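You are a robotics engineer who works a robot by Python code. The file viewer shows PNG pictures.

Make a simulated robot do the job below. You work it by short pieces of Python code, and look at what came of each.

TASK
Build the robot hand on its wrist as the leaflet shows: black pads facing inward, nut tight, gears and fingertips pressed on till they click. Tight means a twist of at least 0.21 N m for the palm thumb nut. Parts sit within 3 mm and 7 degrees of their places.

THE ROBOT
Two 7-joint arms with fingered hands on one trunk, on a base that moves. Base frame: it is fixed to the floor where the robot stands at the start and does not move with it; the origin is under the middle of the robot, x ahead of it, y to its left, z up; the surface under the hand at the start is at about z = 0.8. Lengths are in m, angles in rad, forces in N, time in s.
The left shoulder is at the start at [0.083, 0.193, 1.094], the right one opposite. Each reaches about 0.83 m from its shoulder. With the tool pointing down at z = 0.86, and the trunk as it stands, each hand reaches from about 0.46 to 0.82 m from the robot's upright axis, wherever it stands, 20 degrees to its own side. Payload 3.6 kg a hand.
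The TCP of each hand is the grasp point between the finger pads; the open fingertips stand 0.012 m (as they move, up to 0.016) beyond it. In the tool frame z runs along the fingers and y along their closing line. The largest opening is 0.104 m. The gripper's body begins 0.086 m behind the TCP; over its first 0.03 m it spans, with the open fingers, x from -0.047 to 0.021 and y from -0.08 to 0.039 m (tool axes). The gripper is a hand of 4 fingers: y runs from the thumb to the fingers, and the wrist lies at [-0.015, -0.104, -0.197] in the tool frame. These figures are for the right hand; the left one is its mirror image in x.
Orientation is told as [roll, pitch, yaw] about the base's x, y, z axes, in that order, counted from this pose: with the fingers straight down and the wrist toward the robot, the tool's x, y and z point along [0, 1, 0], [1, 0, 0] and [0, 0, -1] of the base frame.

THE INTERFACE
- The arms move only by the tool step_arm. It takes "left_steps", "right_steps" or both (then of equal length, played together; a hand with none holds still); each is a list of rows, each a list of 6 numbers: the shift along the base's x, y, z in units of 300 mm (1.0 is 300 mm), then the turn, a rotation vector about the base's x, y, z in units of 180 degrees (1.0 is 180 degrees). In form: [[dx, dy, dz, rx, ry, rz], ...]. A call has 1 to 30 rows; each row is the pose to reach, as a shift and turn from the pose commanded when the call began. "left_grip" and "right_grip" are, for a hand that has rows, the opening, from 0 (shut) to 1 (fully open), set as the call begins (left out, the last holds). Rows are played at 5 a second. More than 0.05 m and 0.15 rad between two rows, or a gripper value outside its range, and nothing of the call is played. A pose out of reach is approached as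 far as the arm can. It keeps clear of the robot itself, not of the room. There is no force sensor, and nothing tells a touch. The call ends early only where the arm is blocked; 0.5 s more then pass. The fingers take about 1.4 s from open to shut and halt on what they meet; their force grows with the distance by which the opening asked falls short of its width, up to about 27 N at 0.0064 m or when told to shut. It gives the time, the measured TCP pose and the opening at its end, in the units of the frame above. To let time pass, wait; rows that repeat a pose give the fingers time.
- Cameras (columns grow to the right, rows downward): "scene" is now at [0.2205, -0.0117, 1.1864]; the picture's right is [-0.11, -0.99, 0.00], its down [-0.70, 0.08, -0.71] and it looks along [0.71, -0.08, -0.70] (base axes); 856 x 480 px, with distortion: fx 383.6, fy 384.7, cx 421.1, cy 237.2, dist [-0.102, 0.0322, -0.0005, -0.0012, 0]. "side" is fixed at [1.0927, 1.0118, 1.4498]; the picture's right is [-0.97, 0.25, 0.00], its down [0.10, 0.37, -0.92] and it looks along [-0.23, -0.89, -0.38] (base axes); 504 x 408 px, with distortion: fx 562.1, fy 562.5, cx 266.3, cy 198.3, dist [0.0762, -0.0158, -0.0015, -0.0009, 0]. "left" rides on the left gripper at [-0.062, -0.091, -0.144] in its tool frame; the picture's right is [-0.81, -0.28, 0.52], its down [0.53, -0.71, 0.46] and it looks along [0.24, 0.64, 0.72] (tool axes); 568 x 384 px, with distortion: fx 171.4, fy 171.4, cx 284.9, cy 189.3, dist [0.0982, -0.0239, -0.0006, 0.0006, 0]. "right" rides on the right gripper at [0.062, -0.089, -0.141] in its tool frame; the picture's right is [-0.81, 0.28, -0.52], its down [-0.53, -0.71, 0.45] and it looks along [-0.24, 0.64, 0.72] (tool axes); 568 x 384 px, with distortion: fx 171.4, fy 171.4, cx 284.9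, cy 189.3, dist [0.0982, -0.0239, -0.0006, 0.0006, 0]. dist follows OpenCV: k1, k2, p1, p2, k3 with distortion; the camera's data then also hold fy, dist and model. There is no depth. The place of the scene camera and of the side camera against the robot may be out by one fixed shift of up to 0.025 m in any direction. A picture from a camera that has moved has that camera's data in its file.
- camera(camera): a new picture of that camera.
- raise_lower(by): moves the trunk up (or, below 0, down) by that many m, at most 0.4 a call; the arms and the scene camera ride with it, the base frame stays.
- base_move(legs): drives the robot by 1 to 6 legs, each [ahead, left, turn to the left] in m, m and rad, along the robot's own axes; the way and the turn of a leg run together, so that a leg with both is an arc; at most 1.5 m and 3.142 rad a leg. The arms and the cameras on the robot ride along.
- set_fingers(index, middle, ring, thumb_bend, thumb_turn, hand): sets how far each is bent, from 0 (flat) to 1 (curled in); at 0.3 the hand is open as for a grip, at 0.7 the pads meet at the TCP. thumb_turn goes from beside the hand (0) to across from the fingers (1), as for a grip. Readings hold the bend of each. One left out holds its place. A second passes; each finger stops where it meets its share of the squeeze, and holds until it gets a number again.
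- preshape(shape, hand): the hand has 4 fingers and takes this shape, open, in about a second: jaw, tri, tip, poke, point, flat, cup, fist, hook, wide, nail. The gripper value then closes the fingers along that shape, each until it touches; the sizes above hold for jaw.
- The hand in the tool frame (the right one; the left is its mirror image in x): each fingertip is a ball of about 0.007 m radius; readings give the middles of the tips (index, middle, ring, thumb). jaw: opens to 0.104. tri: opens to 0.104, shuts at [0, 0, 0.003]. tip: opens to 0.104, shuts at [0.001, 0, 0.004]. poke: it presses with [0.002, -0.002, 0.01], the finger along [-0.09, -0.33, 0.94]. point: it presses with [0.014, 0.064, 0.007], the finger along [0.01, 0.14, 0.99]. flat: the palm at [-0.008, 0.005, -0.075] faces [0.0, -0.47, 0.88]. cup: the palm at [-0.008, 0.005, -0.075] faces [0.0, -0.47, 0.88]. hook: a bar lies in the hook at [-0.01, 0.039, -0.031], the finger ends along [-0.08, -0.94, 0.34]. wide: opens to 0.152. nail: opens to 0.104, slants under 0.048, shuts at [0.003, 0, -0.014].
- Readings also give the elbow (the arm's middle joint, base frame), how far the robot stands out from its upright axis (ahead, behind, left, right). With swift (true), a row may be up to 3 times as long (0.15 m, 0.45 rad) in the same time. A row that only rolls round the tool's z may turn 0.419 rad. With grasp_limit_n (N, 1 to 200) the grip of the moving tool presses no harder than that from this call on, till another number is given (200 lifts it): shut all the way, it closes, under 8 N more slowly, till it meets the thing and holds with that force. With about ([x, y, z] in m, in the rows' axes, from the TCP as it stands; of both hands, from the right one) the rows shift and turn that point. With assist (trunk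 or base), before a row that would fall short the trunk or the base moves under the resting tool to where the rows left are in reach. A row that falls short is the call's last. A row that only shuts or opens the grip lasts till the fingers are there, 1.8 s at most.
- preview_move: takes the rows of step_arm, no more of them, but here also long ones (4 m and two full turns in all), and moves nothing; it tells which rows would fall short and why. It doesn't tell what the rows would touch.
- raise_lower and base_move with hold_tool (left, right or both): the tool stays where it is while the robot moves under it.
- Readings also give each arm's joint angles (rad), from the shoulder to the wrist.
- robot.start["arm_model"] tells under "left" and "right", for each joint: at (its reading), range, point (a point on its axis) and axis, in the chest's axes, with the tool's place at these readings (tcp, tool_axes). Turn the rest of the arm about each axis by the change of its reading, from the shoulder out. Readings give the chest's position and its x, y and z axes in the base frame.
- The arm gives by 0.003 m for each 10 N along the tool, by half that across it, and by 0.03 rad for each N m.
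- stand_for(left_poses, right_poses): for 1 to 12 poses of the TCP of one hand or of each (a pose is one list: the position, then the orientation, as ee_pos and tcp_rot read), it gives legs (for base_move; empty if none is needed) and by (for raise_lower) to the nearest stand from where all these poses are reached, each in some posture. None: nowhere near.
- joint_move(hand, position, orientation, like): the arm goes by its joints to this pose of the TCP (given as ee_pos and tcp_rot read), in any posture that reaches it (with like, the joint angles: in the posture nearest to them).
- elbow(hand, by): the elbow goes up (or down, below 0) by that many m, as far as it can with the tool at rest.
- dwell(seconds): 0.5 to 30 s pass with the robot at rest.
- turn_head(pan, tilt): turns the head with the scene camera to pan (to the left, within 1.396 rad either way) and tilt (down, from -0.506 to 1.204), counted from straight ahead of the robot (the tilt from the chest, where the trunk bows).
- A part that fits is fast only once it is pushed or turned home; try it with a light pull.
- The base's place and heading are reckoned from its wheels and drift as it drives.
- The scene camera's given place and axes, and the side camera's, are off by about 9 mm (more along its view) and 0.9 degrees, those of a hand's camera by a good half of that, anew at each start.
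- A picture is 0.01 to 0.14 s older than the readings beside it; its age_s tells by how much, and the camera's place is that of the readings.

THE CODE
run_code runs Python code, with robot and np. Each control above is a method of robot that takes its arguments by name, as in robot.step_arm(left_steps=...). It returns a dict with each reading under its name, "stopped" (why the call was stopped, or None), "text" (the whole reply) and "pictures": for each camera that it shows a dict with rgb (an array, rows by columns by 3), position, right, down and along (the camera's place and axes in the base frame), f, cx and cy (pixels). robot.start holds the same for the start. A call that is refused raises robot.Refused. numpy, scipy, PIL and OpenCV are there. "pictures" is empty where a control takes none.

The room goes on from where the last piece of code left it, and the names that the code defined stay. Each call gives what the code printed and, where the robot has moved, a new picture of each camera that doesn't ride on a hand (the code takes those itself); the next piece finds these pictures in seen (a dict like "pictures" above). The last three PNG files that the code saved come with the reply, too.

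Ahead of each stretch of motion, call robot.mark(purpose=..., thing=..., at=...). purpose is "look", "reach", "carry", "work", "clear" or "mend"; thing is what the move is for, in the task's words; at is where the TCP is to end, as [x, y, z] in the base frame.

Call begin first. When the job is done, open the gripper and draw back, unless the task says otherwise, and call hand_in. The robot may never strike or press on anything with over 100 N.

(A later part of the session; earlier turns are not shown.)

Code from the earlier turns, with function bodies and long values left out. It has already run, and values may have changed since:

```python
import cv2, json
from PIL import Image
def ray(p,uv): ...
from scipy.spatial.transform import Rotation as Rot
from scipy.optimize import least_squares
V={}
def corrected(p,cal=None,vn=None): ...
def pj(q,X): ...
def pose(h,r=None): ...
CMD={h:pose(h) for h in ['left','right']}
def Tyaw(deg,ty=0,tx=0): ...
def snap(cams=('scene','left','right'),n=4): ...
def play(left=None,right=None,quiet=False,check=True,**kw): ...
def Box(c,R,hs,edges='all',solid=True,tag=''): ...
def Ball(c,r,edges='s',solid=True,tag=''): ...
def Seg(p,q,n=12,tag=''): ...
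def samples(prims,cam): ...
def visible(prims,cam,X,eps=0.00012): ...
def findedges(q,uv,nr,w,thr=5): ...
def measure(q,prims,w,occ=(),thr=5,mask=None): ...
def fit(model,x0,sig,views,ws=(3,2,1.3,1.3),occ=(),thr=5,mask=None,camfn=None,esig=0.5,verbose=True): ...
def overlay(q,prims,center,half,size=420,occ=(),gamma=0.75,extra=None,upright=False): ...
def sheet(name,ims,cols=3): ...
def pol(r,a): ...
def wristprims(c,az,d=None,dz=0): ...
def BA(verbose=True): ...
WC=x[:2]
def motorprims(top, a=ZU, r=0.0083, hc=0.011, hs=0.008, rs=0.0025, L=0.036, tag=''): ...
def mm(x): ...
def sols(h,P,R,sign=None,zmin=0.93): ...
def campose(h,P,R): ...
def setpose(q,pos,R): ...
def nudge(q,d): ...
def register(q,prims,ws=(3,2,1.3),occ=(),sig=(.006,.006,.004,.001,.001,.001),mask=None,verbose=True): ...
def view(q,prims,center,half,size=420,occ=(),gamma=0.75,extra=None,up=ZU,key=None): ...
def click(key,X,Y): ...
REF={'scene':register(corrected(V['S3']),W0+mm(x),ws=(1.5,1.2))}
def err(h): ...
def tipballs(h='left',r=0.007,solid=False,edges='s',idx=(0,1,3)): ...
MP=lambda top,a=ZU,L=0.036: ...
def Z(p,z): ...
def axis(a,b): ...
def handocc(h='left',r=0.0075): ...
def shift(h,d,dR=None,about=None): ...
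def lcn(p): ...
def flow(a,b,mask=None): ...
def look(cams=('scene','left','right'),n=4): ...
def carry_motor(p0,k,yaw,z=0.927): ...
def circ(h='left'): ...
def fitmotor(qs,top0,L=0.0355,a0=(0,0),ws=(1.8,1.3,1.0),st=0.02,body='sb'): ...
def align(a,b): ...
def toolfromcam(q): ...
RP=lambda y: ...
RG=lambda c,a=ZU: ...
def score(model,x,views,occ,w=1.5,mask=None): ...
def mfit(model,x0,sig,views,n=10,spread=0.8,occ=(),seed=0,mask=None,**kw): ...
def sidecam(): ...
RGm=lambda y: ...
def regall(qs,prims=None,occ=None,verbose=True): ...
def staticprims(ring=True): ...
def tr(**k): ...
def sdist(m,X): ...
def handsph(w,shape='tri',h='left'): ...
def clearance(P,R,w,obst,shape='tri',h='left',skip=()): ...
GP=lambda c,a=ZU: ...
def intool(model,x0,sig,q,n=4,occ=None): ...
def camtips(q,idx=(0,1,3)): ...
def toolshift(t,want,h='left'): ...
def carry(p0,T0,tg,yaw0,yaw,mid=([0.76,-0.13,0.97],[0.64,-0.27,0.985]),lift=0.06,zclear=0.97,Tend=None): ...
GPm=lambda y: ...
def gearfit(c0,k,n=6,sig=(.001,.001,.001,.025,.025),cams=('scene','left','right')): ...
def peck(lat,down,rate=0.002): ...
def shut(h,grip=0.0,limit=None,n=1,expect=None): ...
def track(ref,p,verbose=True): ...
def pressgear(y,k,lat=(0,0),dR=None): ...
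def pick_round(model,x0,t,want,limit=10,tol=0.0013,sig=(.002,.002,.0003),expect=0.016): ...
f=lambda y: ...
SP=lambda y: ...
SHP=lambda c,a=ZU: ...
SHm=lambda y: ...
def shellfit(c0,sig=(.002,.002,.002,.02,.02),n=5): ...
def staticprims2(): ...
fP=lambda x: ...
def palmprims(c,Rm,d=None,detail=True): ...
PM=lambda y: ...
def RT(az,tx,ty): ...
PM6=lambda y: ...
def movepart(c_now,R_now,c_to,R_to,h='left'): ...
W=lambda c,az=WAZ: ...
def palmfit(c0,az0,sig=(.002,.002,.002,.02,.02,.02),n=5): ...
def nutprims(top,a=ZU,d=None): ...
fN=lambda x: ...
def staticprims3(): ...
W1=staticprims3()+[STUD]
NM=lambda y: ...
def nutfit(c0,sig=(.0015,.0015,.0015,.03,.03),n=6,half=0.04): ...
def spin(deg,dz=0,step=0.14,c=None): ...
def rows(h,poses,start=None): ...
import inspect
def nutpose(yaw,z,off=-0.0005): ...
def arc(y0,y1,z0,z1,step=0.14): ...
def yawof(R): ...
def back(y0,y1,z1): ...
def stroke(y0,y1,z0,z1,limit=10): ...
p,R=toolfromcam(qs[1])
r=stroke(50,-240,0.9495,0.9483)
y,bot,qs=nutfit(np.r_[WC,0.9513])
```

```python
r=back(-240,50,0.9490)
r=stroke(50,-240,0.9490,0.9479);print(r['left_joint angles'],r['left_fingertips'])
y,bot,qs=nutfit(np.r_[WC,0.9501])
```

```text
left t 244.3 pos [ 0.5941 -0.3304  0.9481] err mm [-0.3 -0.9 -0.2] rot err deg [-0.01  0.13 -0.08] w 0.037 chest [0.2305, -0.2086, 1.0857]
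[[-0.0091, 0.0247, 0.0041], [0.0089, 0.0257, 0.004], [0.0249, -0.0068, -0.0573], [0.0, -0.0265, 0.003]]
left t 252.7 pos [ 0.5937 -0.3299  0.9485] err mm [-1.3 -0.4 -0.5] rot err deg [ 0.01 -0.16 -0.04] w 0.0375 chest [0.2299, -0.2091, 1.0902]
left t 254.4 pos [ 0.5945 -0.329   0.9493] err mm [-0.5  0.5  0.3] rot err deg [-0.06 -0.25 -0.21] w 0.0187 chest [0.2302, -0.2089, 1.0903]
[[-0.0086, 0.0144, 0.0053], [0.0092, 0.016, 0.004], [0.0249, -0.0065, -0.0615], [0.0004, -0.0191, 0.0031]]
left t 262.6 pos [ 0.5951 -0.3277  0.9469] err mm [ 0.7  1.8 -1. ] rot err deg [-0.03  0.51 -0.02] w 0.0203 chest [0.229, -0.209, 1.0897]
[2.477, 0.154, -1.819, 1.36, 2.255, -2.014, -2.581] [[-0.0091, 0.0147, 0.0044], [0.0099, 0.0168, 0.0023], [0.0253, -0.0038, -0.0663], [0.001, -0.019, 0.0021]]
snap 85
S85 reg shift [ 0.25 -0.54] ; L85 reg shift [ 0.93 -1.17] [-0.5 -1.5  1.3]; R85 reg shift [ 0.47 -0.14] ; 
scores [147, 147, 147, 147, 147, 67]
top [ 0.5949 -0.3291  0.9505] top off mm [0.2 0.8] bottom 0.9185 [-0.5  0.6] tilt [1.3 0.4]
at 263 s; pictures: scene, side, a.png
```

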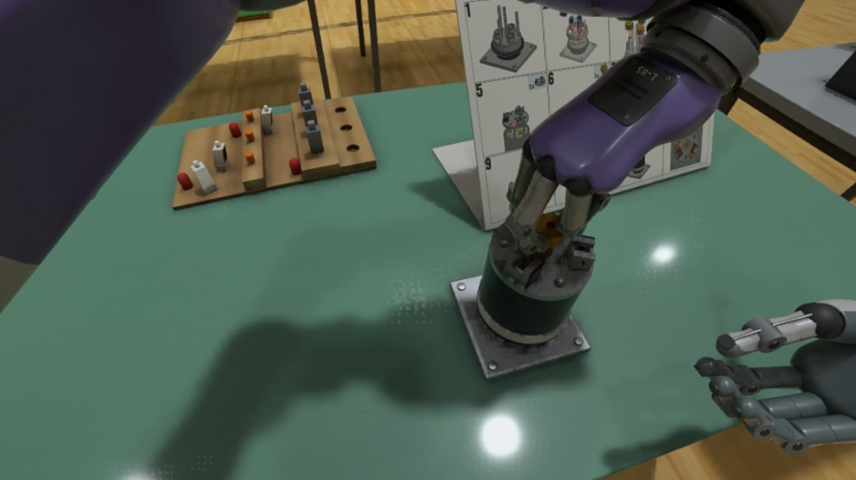

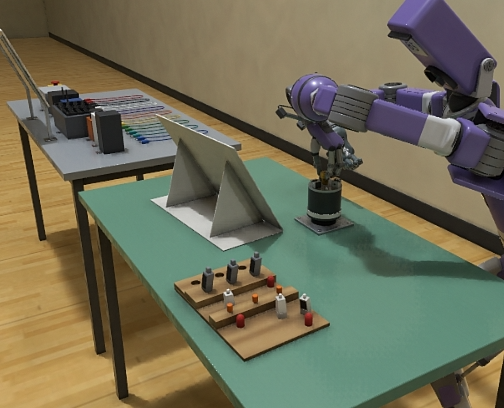

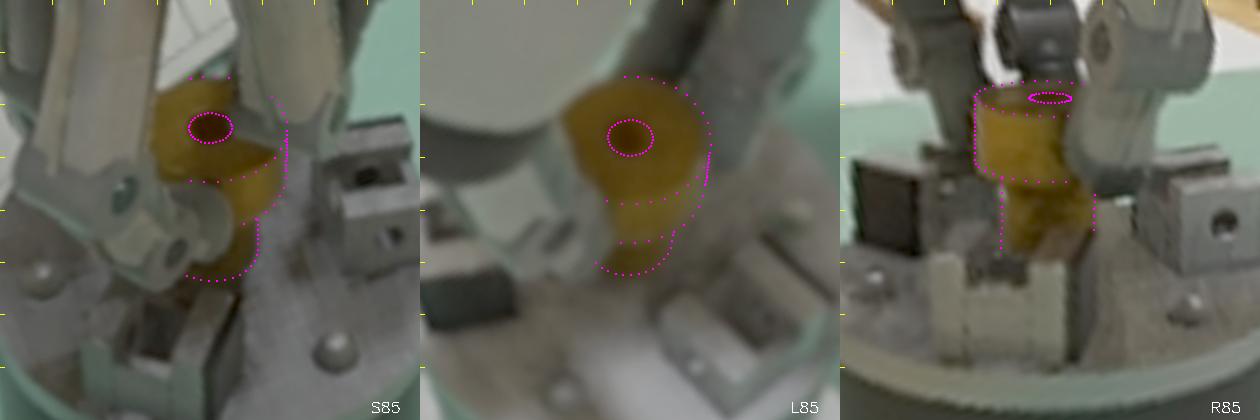

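```python
r=back(-240,50,0.9487)
y,bot,qs=nutfit(np.r_[WC,0.9503])
r=stroke(50,-240,0.9487,0.9478);print(r['left_joint angles'],r['left_fingertips'])
y,bot,qs=nutfit(np.r_[WC,0.9493])
```

```text
left t 264.0 pos [ 0.5929 -0.3298  0.9468] err mm [-1.5 -0.3 -1.1] rot err deg [-0.01  0.13 -0.08] w 0.038 chest [0.2287, -0.2093, 1.0899]
[[-0.0079, 0.0261, 0.0043], [0.009, 0.0256, 0.0038], [0.0259, -0.0069, -0.0554], [0.0002, -0.0265, 0.003]]
left t 272.4 pos [ 0.5934 -0.3304  0.9489] err mm [-1.6 -0.9  0.2] rot err deg [ 0.05 -0.12 -0.15] w 0.0381 chest [0.2295, -0.2088, 1.0904]
snap 86
S86 reg shift [ 0.17 -0.19] ; L86 reg shift [-0.13 -2.03] [-1.5 -1.8  1.3]; R86 reg shift [ 0.25 -0.28] ; 
scores [234, 234, 234, 233, 231, 126]
top [ 0.5947 -0.3294  0.9507] top off mm [0.1 0.5] bottom 0.9187 [-0.   0.5] tilt [0.2 0. ]
left t 273.9 pos [ 0.5935 -0.3302  0.9488] err mm [-1.5 -0.7  0.1] rot err deg [ 0.05 -0.12 -0.15] w 0.0199 chest [0.2297, -0.2088, 1.0902]
[[-0.0091, 0.0169, 0.0047], [0.009, 0.0165, 0.0043], [0.0252, -0.0071, -0.0601], [0.0, -0.0176, 0.0035]]
left t 282.2 pos [ 0.5942 -0.3294  0.9478] err mm [-0.2  0.1  0. ] rot err deg [-0.11  0.2   0.09] w 0.0198 chest [0.2291, -0.2081, 1.0887]
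[2.477, 0.148, -1.817, 1.36, 2.257, -2.009, -2.571] [[-0.0089, 0.0167, 0.0049], [0.0082, 0.0162, 0.0035], [0.0249, -0.0055, -0.0661], [0.0008, -0.0176, 0.0016]]
snap 87
S87 reg shift [-0.27  0.13] ; L87 reg shift [ 0.11 -1.27] [ 0.6 -1.1  1.1]; R87 reg shift [0.18 0.38] ; 
scores [131, 130, 130, 130, 126, 63]
top [ 0.5949 -0.3293  0.9495] top off mm [0.2 0.6] bottom 0.9175 [-0.1  0.3] tilt [0.7 0.6]
at 282 s; pictures: scene, side, a.png
```

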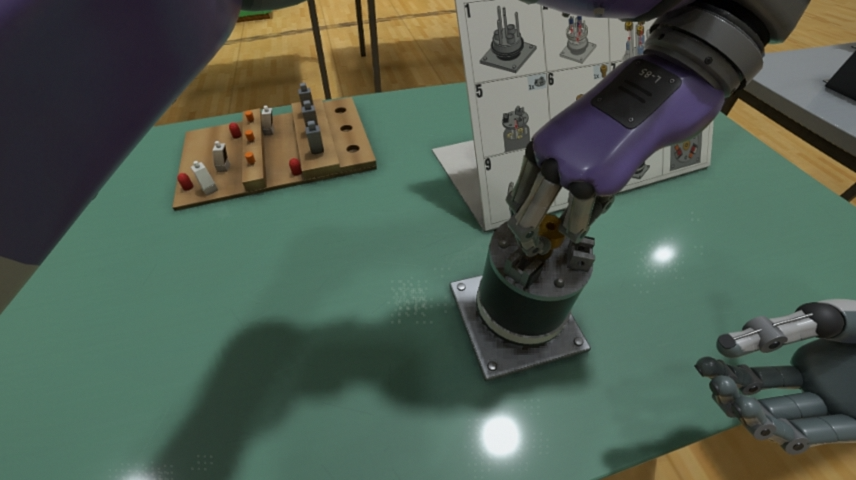

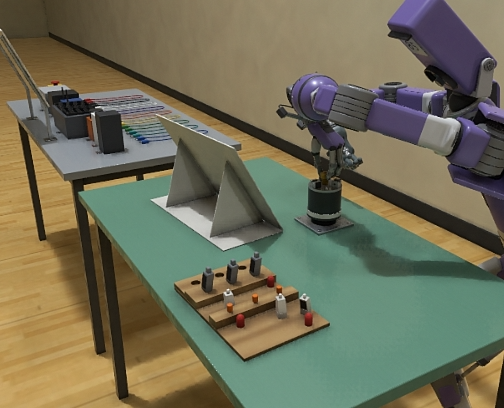

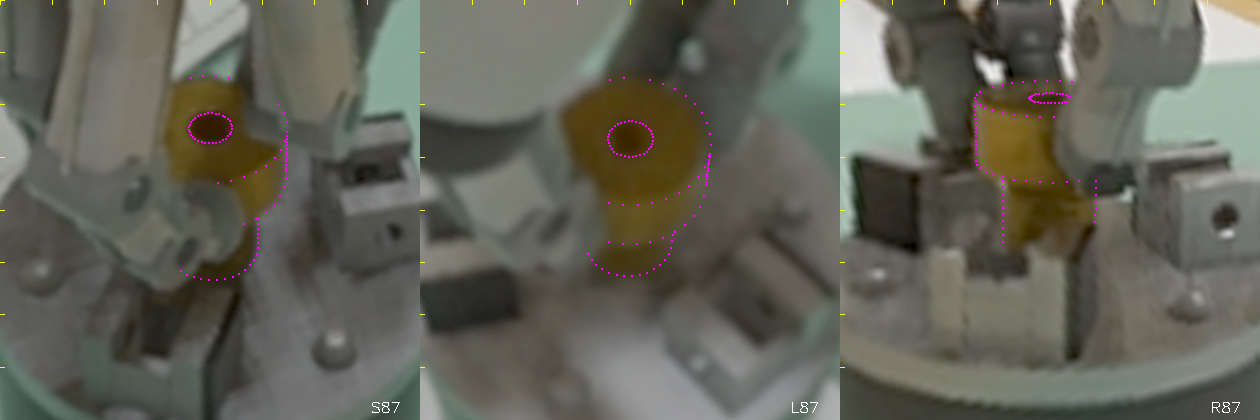

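```python
r=back(-240,50,0.9483)
y,bot,qs=nutfit(np.r_[WC,0.9495])
r=stroke(50,-240,0.9483,0.9476,limit=12);print(r['left_joint angles'],r['left_fingertips'])
y,bot,qs=nutfit(np.r_[WC,0.9485])
```

```text
left t 283.6 pos [ 0.5941 -0.3296  0.9476] err mm [-0.3 -0.1 -0.2] rot err deg [-0.02 -0.08  0.26] w 0.0385 chest [0.2289, -0.2084, 1.0885]
[[-0.0088, 0.0264, 0.0043], [0.008, 0.0265, 0.0038], [0.0255, -0.0064, -0.0561], [0.0006, -0.0261, 0.0041]]
left t 292.0 pos [ 0.5929 -0.3306  0.9481] err mm [-2.1 -1.1 -0.2] rot err deg [-0.2  -0.06  0.02] w 0.0385 chest [0.2288, -0.2083, 1.089]
snap 88
S88 reg shift [-0.07 -0.11] ; L88 reg shift [ 0.01 -0.86] [-0.5 -1.5  2.2]; R88 reg shift [ 0.29 -0.29] ; 
scores [238, 238, 238, 237, 237, 156]
top [ 0.5947 -0.3294  0.9496] top off mm [0.  0.5] bottom 0.9176 [-0.7  0.6] tilt [ 1.2 -0.1]
left t 293.3 pos [ 0.5955 -0.3296  0.9471] err mm [ 0.5 -0.1 -1.2] rot err deg [-0.11 -0.13  0.02] w 0.022 chest [0.229, -0.2082, 1.0888]
[[-0.0082, 0.017, 0.0037], [0.0086, 0.0166, 0.0042], [0.0255, -0.0064, -0.0561], [0.0001, -0.0191, 0.0032]]
left t 301.6 pos [ 0.5933 -0.3299  0.9481] err mm [-1.1 -0.4  0.5] rot err deg [ 0.3   0.17 -0.31] w 0.0194 chest [0.2285, -0.2089, 1.0884]
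[2.491, 0.145, -1.827, 1.361, 2.267, -2.009, -2.578] [[-0.0088, 0.0168, 0.0033], [0.0086, 0.0152, 0.0027], [0.0252, -0.0043, -0.0649], [0.001, -0.0177, 0.0035]]
snap 89
S89 reg shift [ 0.56 -3.11] ; L89 reg shift [ 0.79 -1.78] [-0.  -1.9  1.3]; R89 reg shift [0.32 0.04] ; 
scores [107, 107, 107, 107, 101, 63]
top [ 0.5952 -0.329   0.9483] top off mm [0.5 0.9] bottom 0.9164 [-0.5  0.6] tilt [1.9 0.5]
at 302 s; pictures: scene, side, a.png
```

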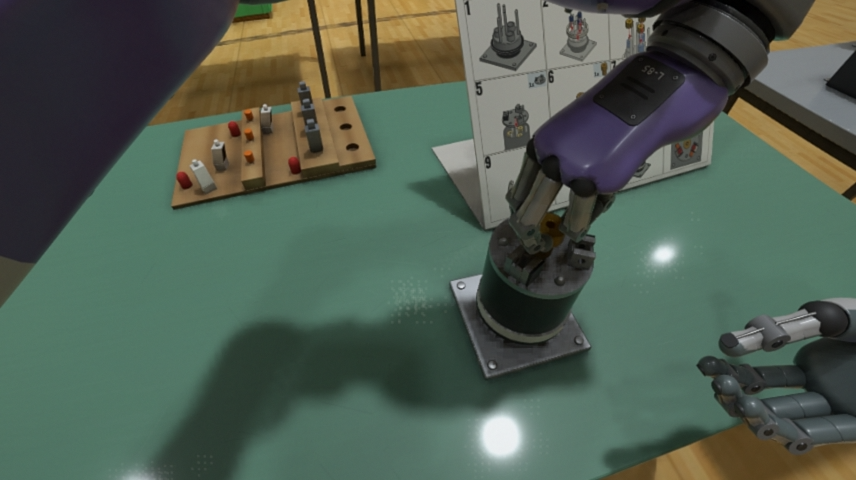

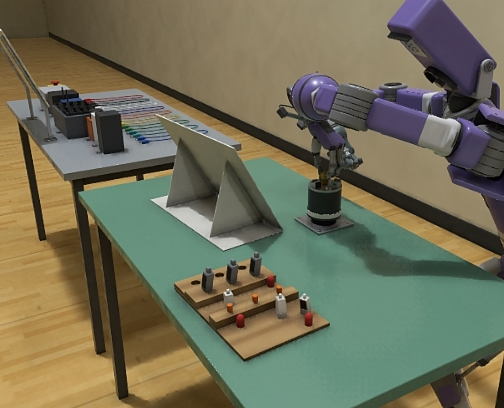

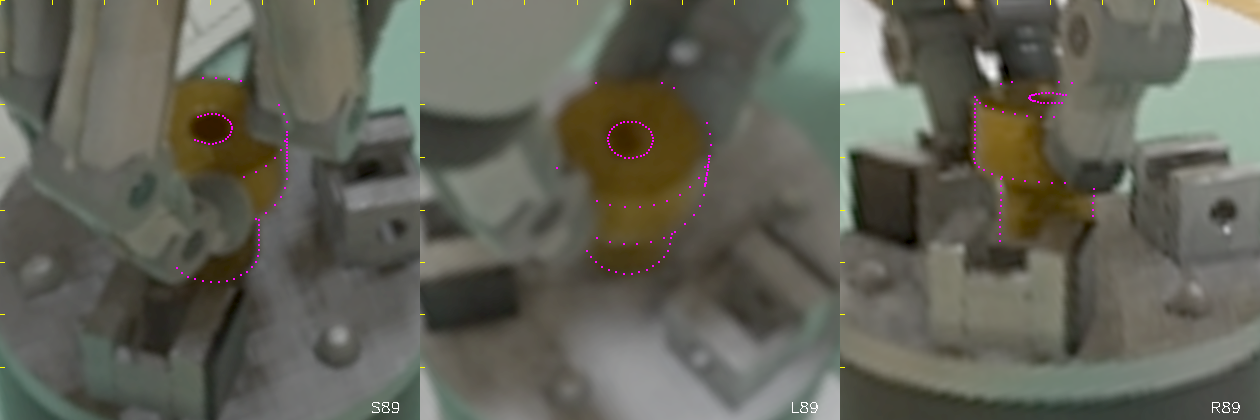

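```python
r=back(-240,50,0.9480)
y,bot,qs=nutfit(np.r_[WC,0.9485])
qs=regall(look(n=10),occ=handocc()+nutprims(y[:3]))
sheet('b.png',[view(q,None,y[:3]+[0,0,-0.014],0.024,size=500,gamma=0.6) for q in qs])
```

```text
left t 302.9 pos [ 0.5939 -0.3297  0.9486] err mm [-0.5 -0.2  1. ] rot err deg [0.26 0.02 0.09] w 0.0383 chest [0.2288, -0.2088, 1.0886]
[[-0.0089, 0.0257, 0.0033], [0.008, 0.0261, 0.0036], [0.0245, -0.0068, -0.0566], [0.001, -0.0269, 0.0029]]
left t 311.2 pos [ 0.5936 -0.3302  0.9481] err mm [-1.4 -0.7  0.1] rot err deg [0.07 0.09 0.19] w 0.0386 chest [0.2303, -0.2085, 1.0894]
snap 90
S90 reg shift [ 0.15 -0.62] ; L90 reg shift [-0.42 -0.93] [-0.3 -1.9  1.6]; R90 reg shift [ 0.03 -0.23] ; 
scores [229, 229, 227, 226, 226, 118]
top [ 0.5947 -0.3294  0.9487] top off mm [-0.   0.5] bottom 0.9167 [-0.2  0.5] tilt [0.3 0.1]
snap 91
S91 reg shift [ 0.14 -0.62] ; L91 reg shift [-0.43 -0.92] [-0.3 -1.9  1.5]; R91 reg shift [ 0.02 -0.22] ;
at 311 s; pictures: scene, side, a.png, b.png
```

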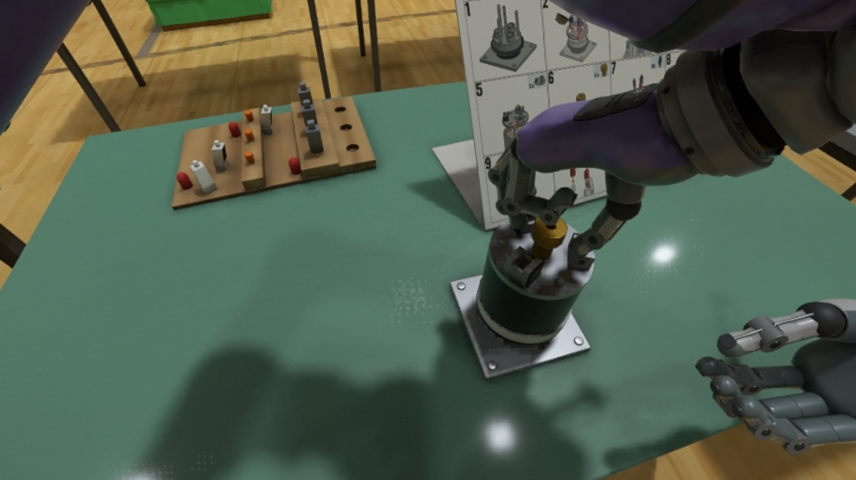

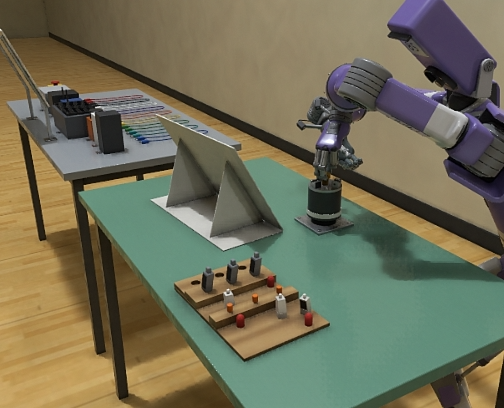

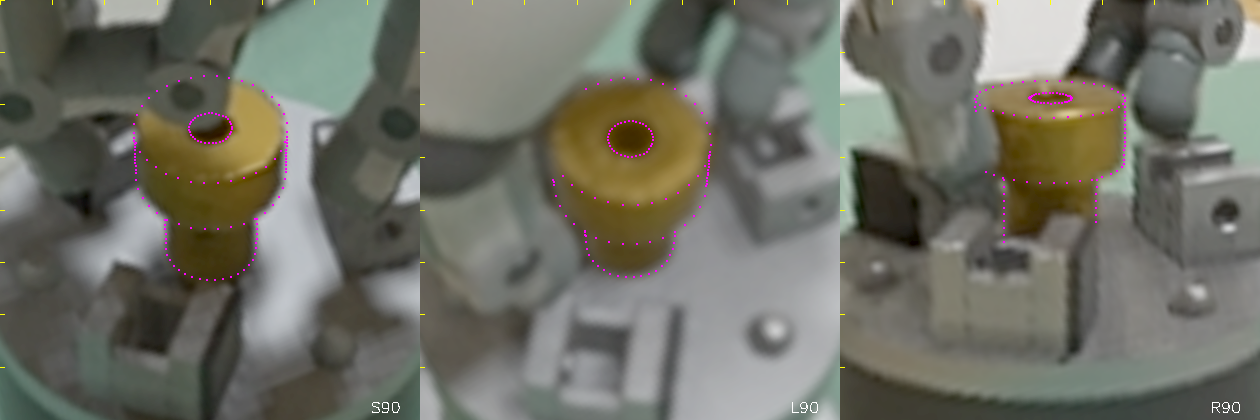

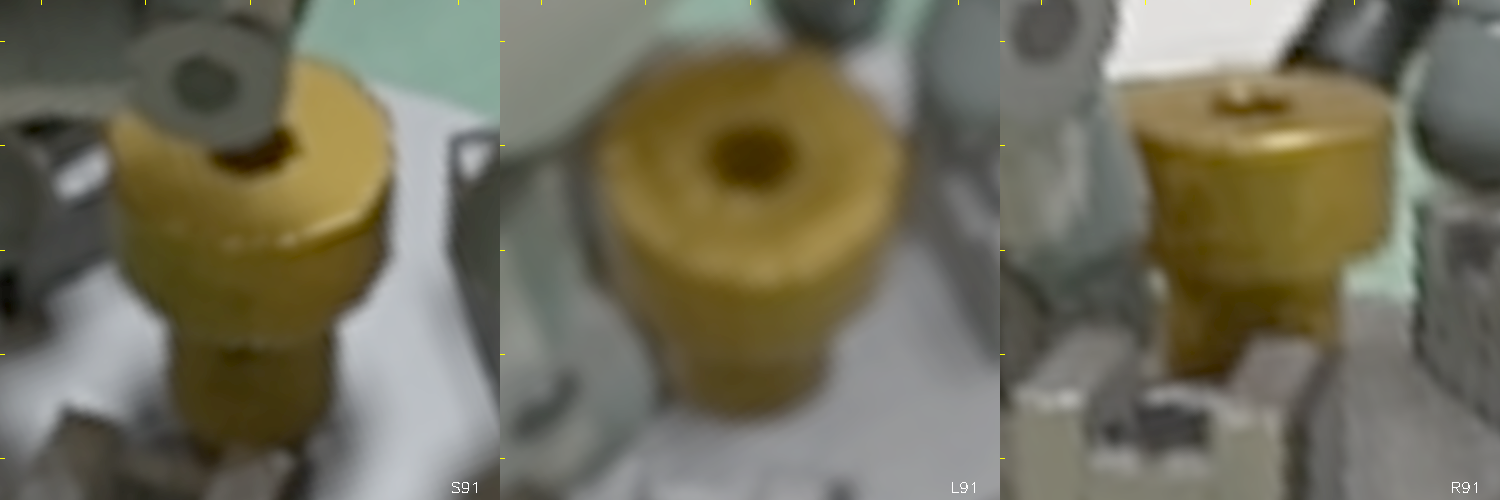

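```python
robot.mark(purpose='work',thing='palm thumb nut',at=[float(WC[0]),float(WC[1]),0.9476])
shut('left',0.0,22,expect=0.024)
def seg(y0,y1,z0,z1):
    r=play(left=arc(y0,y1,z0,z1));print('   tips',r['left_fingertips'],r['left_bend']);return r
r=seg(50,-50,0.9480,0.9477)
r=seg(-50,-110,0.9477,0.9475)
r=seg(-110,-150,0.9475,0.9475)
y,bot,qs=nutfit(np.r_[WC,0.9482])
```

```text
left t 312.9 pos [ 0.5962 -0.3308  0.9471] err mm [ 1.2 -1.3 -0.9] rot err deg [ 0.17 -0.07  0.08] w 0.02 chest [0.2304, -0.2084, 1.0894]
[[-0.0098, 0.0149, 0.0043], [0.0073, 0.0166, 0.0041], [0.0251, -0.007, -0.0595], [-0.0008, -0.0175, 0.0023]]
left t 315.9 pos [ 0.5938 -0.3305  0.9476] err mm [-1.2 -0.2 -0.1] rot err deg [-0.15 -0.27  0.1 ] w 0.0173 chest [0.2291, -0.2079, 1.0893]
   tips [[-0.0082, 0.0153, 0.0037], [0.0101, 0.0137, 0.0025], [0.0259, -0.0042, -0.0654], [-0.0035, -0.0181, 0.0021]] [0.64, 0.65, 1.0, 0.61, 1.0]
left t 317.9 pos [ 0.5897 -0.3306  0.9469] err mm [-4.8 -0.2 -0.6] rot err deg [-0.24  0.51  0.28] w 0.0165 chest [0.2278, -0.2075, 1.0908]
   tips [[-0.0078, 0.0118, 0.0035], [0.009, 0.0154, 0.0044], [0.0259, -0.0042, -0.0654], [-0.0025, -0.0166, 0.0017]] [0.66, 0.64, 1.0, 0.61, 1.0]
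left t 319.3 pos [ 0.5902 -0.3278  0.9474] err mm [-4.1  2.3 -0.1] rot err deg [-0.38  0.31 -0.11] w 0.0151 chest [0.2293, -0.2088, 1.0863]
   tips [[-0.008, 0.0104, 0.0028], [0.0091, 0.0132, 0.0028], [0.0259, -0.0042, -0.0654], [-0.0121, -0.0118, 0.0009]] [0.69, 0.66, 1.0, 0.64, 0.96]
snap 92
S92 reg shift [ 0.09 -0.81] ; L92 reg shift [ 1.2  -1.54] [2.3 0.1 1.9]; R92 reg shift [ 0.31 -0.16] ; 
scores [133, 133, 132, 131, 120, 71]
top [ 0.5944 -0.3297  0.9486] top off mm [-0.3  0.2] bottom 0.9166 [-0.6  0.4] tilt [ 0.5 -0.3]
at 319 s; pictures: scene, side, a.png
```

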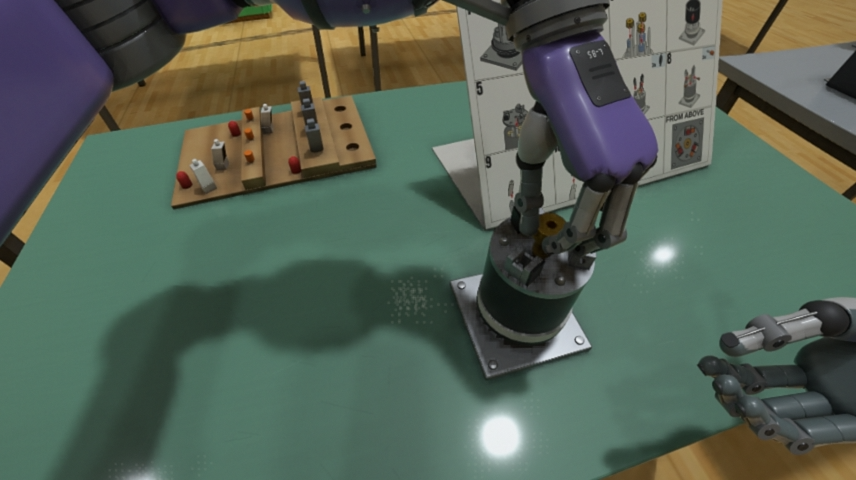

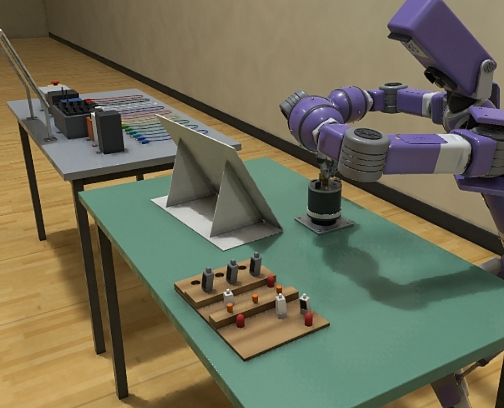

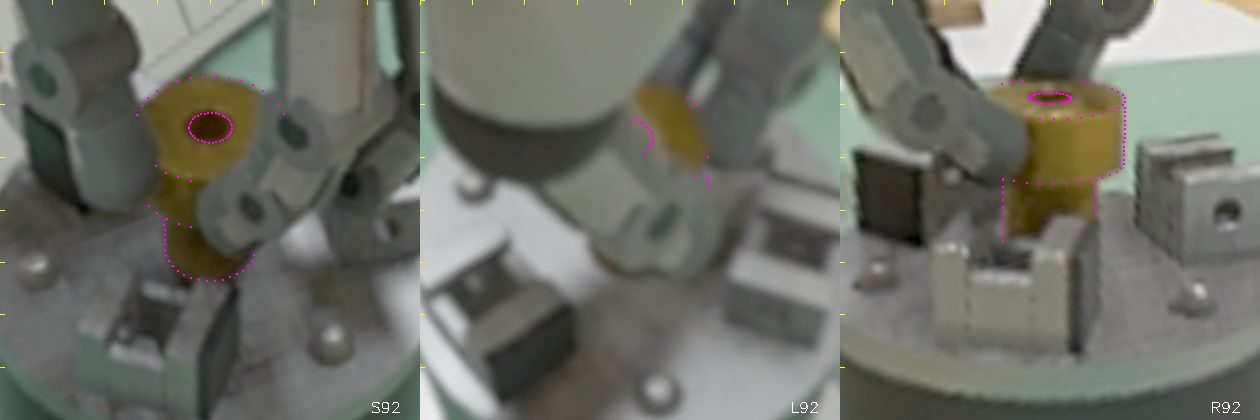

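```python
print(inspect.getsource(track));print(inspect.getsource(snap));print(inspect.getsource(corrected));print(REF.keys())
A=look(n=8)
Image.fromarray(cv2.resize(A[1]['rgb'],None,fx=2,fy=2,interpolation=cv2.INTER_CUBIC)).save('a.png')
```

```text
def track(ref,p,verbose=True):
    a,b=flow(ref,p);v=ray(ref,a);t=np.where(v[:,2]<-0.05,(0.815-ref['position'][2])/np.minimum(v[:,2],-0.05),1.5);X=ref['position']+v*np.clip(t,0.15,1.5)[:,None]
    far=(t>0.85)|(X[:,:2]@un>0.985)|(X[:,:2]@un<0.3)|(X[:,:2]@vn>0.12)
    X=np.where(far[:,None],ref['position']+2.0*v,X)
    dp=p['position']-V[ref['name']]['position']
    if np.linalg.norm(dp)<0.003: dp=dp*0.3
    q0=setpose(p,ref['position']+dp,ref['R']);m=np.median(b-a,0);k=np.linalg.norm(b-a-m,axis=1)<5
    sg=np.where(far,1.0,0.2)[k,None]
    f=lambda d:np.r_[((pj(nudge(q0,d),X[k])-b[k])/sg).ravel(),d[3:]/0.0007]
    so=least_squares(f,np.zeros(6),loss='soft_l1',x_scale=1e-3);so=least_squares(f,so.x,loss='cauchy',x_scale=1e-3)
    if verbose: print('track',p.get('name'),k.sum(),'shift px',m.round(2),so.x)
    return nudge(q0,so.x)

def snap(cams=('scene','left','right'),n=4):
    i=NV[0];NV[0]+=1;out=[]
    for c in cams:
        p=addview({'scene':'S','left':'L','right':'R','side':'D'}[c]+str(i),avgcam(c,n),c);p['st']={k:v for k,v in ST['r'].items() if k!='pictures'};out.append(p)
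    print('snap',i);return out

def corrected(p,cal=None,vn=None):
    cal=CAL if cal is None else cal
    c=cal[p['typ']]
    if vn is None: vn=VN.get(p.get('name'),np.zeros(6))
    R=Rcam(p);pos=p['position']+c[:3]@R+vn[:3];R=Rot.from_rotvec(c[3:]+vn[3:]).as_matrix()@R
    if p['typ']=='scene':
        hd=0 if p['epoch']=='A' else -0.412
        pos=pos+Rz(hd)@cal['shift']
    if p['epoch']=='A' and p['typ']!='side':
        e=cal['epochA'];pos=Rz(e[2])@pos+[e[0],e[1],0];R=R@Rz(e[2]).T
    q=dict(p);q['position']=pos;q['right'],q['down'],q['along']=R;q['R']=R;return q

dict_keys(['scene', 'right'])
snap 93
at 319 s; pictures: a.png
```

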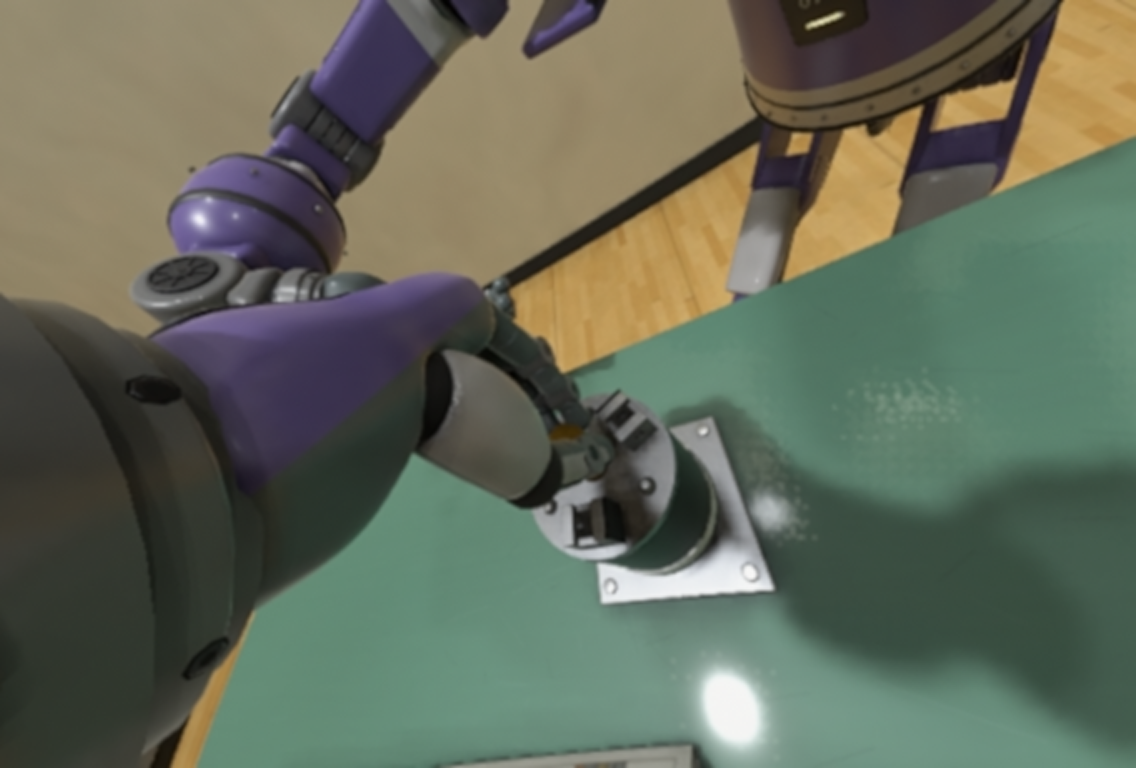

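```python
def springback(qa,qb,dbg='a.png'):
    # dense alignment on floor (z=0) and on wrist plate / palm
    a=qa['rgb'].astype(np.float32);b=qb['rgb'].astype(np.float32)
    hsv=cv2.cvtColor(qa['rgb'].astype(np.uint8),cv2.COLOR_RGB2HSV)
    wood=((hsv[...,0]>12)&(hsv[...,0]<24)&(hsv[...,1]>110)&(hsv[...,2]>120)).astype(np.uint8)
    wood=cv2.erode(cv2.morphologyEx(wood,cv2.MORPH_CLOSE,np.ones((3,3))),np.ones((9,9)))>0
    H,W=wood.shape;g=np.stack(np.meshgrid(np.arange(W),np.arange(H)),-1).reshape(-1,2).astype(float)
    v=ray(qa,g);P=qa['position']
    def at(z): return P+v*((z-P[2])/np.minimum(v[:,2],-1e-3))[:,None]
    Xf=at(0.0);Xp=at(0.806);Xt=at(0.916)
    rp=np.linalg.norm(Xp[:,:2]-WC,axis=1);rt=np.linalg.norm(Xt[:,:2]-WC,axis=1)
    occ=handocc()+W1
    m1=wood.ravel()&(v[:,2]<-0.15)
    m2=(rp>0.056)&(rp<0.095)&(v[:,2]<-0.1);i2=np.where(m2)[0];m2[i2]=visible(occ,P,Xp[i2]+[0,0,0.004])
    X=np.r_[Xf[m1],Xp[m2]];px=np.r_[g[m1],g[m2]];grp=np.r_[np.zeros(m1.sum()),np.ones(m2.sum())]
    def hp(im):
        x=np.log(im.mean(2)+10);return cv2.GaussianBlur(x,(0,0),0.8)-cv2.GaussianBlur(x,(0,0),4)
    ha,hb=hp(a),hp(b);ia=ha[px[:,1].astype(int),px[:,0].astype(int)]
    from scipy.ndimage import map_coordinates,spline_filter
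    hb=spline_filter(hb)
    def mk(d):
        R=qa['R']@Rot.from_rotvec(d[3:]).as_matrix().T;T=pose('left')[0]
        return setpose(qa,T+Rot.from_rotvec(d[3:]).as_matrix()@(P-T)+d[:3],R)
    def f(d):
        u=pj(mk(d),X);return (map_coordinates(hb,[u[:,1],u[:,0]],order=3,prefilter=False,mode='nearest')-ia)*np.where(grp==0,100,30)
    best=None
    ra,rb=V[qa['name']],V[qb['name']];d0=np.r_[rb['position']-ra['position'],0,0,0]
    for x0 in (np.zeros(6),d0,d0*0.5):
        so=least_squares(f,x0,loss='soft_l1',x_scale=1e-3,diff_step=None,jac='2-point')
        if best is None or so.cost<best.cost: best=so
    so=best;C=np.linalg.inv(so.jac.T@so.jac)*2*so.cost/len(ia)*8
    print('n',m1.sum(),m2.sum(),'shift mm',(so.x[:3]*1000).round(2),'turn deg',np.degrees(so.x[3:]).round(3),'sd',np.degrees(np.sqrt(np.diag(C)[3:])).round(3),'-> N m',round(-so.x[5]/0.03,3),'cost',round(so.cost/len(ia),3))
    im=qa['rgb'].astype(np.uint8).copy();im[px[::3,1].astype(int),px[::3,0].astype(int)]=(255,0,255)
    if dbg: Image.fromarray(im).save(dbg)
    return so.x
qa=regall(A)[1]
robot.mark(purpose='reach',thing='palm thumb nut',at=[float(WC[0]),float(WC[1]),0.948])
shut('left',0.36)
B=look(n=8)
springback(qa,B[1],'b.png')
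y,bot,qs=nutfit(np.r_[WC,0.9485])
p,R=toolfromcam(qs[1]);print(p,R.T@(y[:3]-p))
```

```text
S93 reg shift [ 0.1  -0.77] ; L93 reg shift [ 1.21 -1.52] [2.3 0.1 2. ]; R93 reg shift [ 0.32 -0.17] ; 
left t 320.6 pos [ 0.5928 -0.331   0.9461] err mm [-1.5 -0.9 -1.4] rot err deg [-0.11  0.07 -0.06] w 0.0373 chest [0.2288, -0.2092, 1.0871]
[[-0.0095, 0.0258, 0.0045], [0.009, 0.0258, 0.0043], [0.0251, -0.0062, -0.0555], [-0.0003, -0.0271, 0.0027]]
snap 94
n 9658 7511 shift mm [ 3.28 -3.16  0.69] turn deg [ 0.025 -0.483 -0.065] sd [0.013 0.009 0.009] -> N m 0.038 cost 0.215
snap 95
S95 reg shift [ 0.04 -0.8 ] ; L95 reg shift [ 1.55 -1.43] [ 2.  -0.7  1.7]; R95 reg shift [ 0.17 -0.24] ; 
scores [244, 244, 244, 243, 243, 134]
top [ 0.5948 -0.3295  0.9486] top off mm [0.1 0.4] bottom 0.9166 [-0.5  0.6] tilt [ 1.1 -0.3]
[ 0.5946 -0.3312  0.9489] [-0.0014 -0.001   0.0002]
at 321 s; pictures: scene, side, b.png, a.png
```

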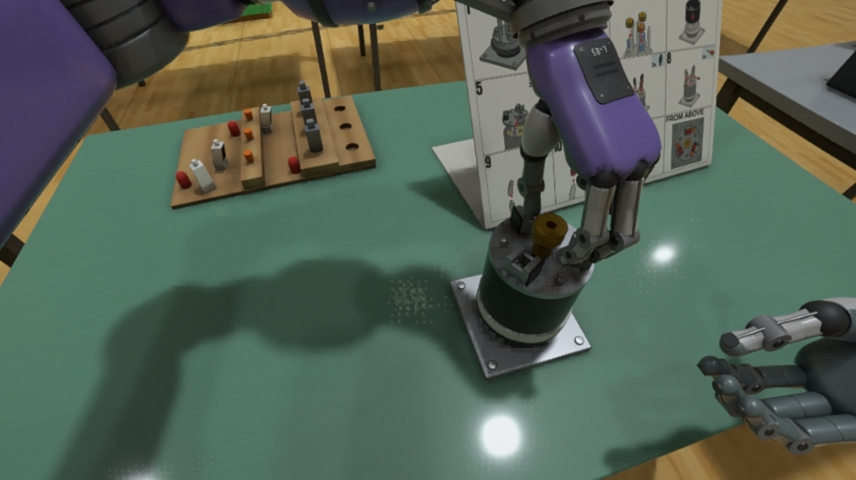

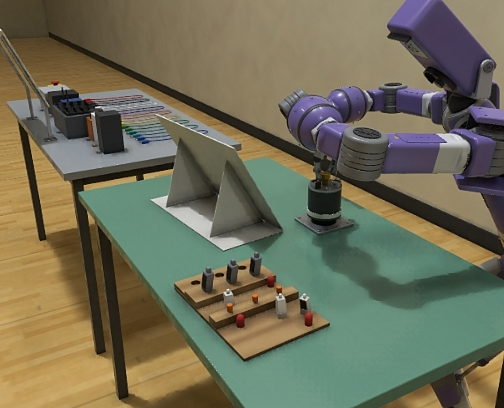

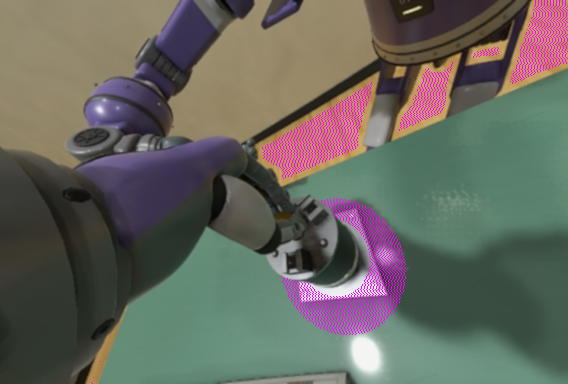

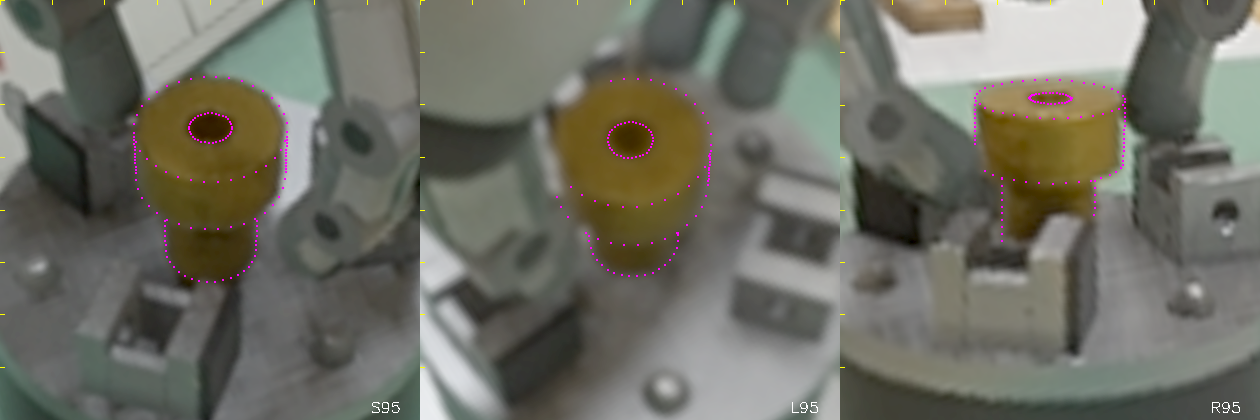

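```python
robot.mark(purpose='work',thing='palm thumb nut',at=[float(WC[0]),float(WC[1]),0.9475])
shut('left',0.0,27,expect=0.024)
A0=look(n=6)
r=play(left=arc(-150,-180,0.9475,0.9475,step=0.09));print(r['left_fingertips'],r['left_bend'])
A1=look(n=6)
q0=regall(A0);q1=regall(A1)
sheet('a.png',[view(q,None,np.r_[WC,0.935],0.04,gamma=0.6) for q in q0+q1],3)
```

```text
left t 321.9 pos [ 0.5926 -0.3308  0.9456] err mm [-1.7 -0.7 -1.9] rot err deg [-0.11  0.07 -0.06] w 0.0202 chest [0.2288, -0.2092, 1.0871]
[[-0.0084, 0.0132, 0.0047], [0.0082, 0.0126, 0.0041], [0.0252, -0.0071, -0.0565], [0.0, -0.0211, 0.0028]]
snap 96
left t 323.6 pos [ 0.5932 -0.3331  0.9483] err mm [-1.  -3.2  0.8] rot err deg [-0.29  0.4   0.26] w 0.0146 chest [0.2284, -0.2089, 1.0913]
[[-0.0102, 0.0153, 0.0039], [0.0106, 0.0101, 0.0029], [0.026, -0.0043, -0.0645], [-0.0028, -0.0189, 0.0029]] [0.63, 0.69, 1.0, 0.6, 1.0]
snap 97
S96 reg shift [ 0.1  -0.85] ; L96 reg shift [ 1.7  -1.32] [ 1.9 -0.5  2.1]; R96 reg shift [ 0.07 -0.36] ; 
S97 reg shift [-0.27 -0.04] ; L97 reg shift [ 0.8  -1.33] [ 1.  -1.   0.6]; R97 reg shift [0.32 0.02] ;
at 324 s; pictures: scene, side, a.png
```

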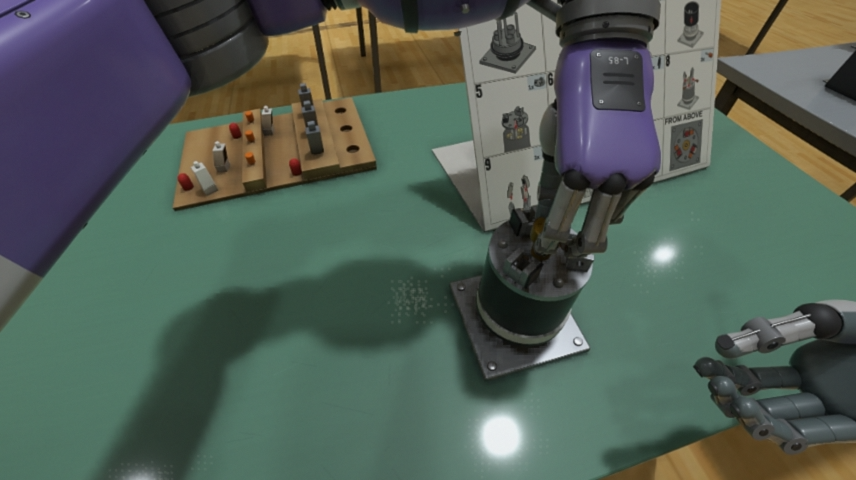

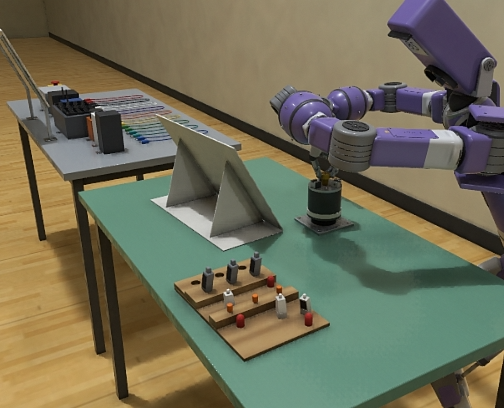

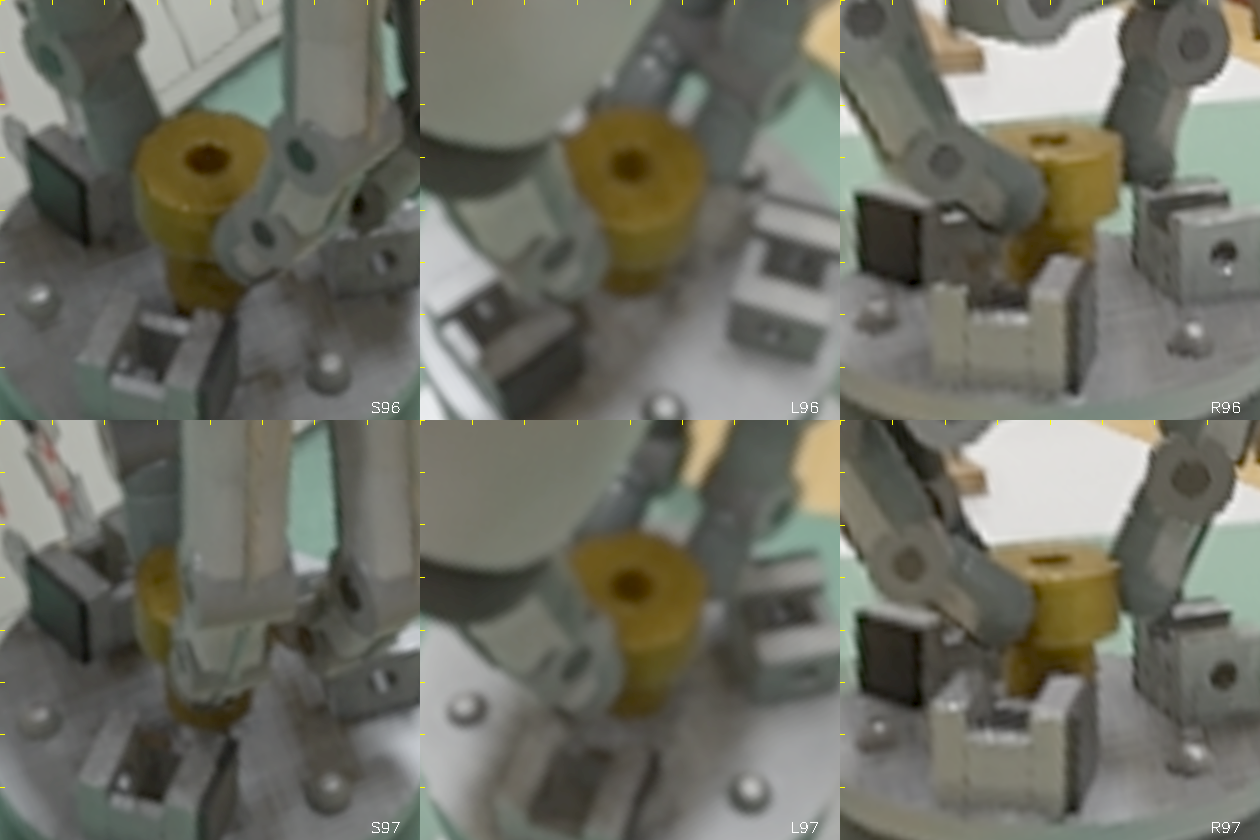

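```python
r=play(left=arc(-180,-198,0.9475,0.9475,step=0.09));print(r['left_fingertips'],r['left_bend'])
A1=look(n=8);qa=regall(A1)[1]
robot.mark(purpose='clear',thing='palm thumb nut',at=[float(WC[0]),float(WC[1]),0.9475])
shut('left',0.36)
B=look(n=8)
springback(qa,B[1],'b.png')
y,bot,qs=nutfit(np.r_[WC,0.9485])
```

```text
left t 324.8 pos [ 0.5928 -0.3338  0.9471] err mm [-1.4 -4.1 -0.4] rot err deg [-0.22  0.25  0.38] w 0.0141 chest [0.2284, -0.2091, 1.0927]
[[-0.0064, 0.0163, 0.0048], [0.0095, 0.0084, 0.0029], [0.026, -0.0043, -0.0645], [-0.0064, -0.0192, 0.0017]] [0.62, 0.7, 1.0, 0.6, 0.99]
snap 98
S98 reg shift [-0.76 -0.03] ; L98 reg shift [ 0.16 -1.72] [ 2.4 -0.   2.2]; R98 reg shift [-0.05 -0.28] ; 
left t 326.1 pos [ 0.5923 -0.33    0.9466] err mm [-1.9 -0.3 -0.9] rot err deg [-0.02  0.13 -0.08] w 0.0384 chest [0.2286, -0.2077, 1.0934]
[[-0.0089, 0.0261, 0.0038], [0.0089, 0.0275, 0.0038], [0.0245, -0.0077, -0.0569], [-0.0006, -0.0271, 0.0031]]
snap 99
n 7021 7465 shift mm [0.86 3.65 0.66] turn deg [ 0.358  0.016 -0.564] sd [0.011 0.017 0.017] -> N m 0.328 cost 0.601
snap 100
S100 reg shift [-0.1 -0.4] ; L100 reg shift [ 0.81 -1.57] [ 1.4 -1.   1.5]; R100 reg shift [ 0.32 -0.34] ; 
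scores [174, 173, 173, 147, 146, 99]
top [ 0.5945 -0.3296  0.9486] top off mm [-0.2  0.3] bottom 0.9166 [-0.1  0.8] tilt [-0.2 -0.9]
at 326 s; pictures: scene, side, b.png, a.png
```

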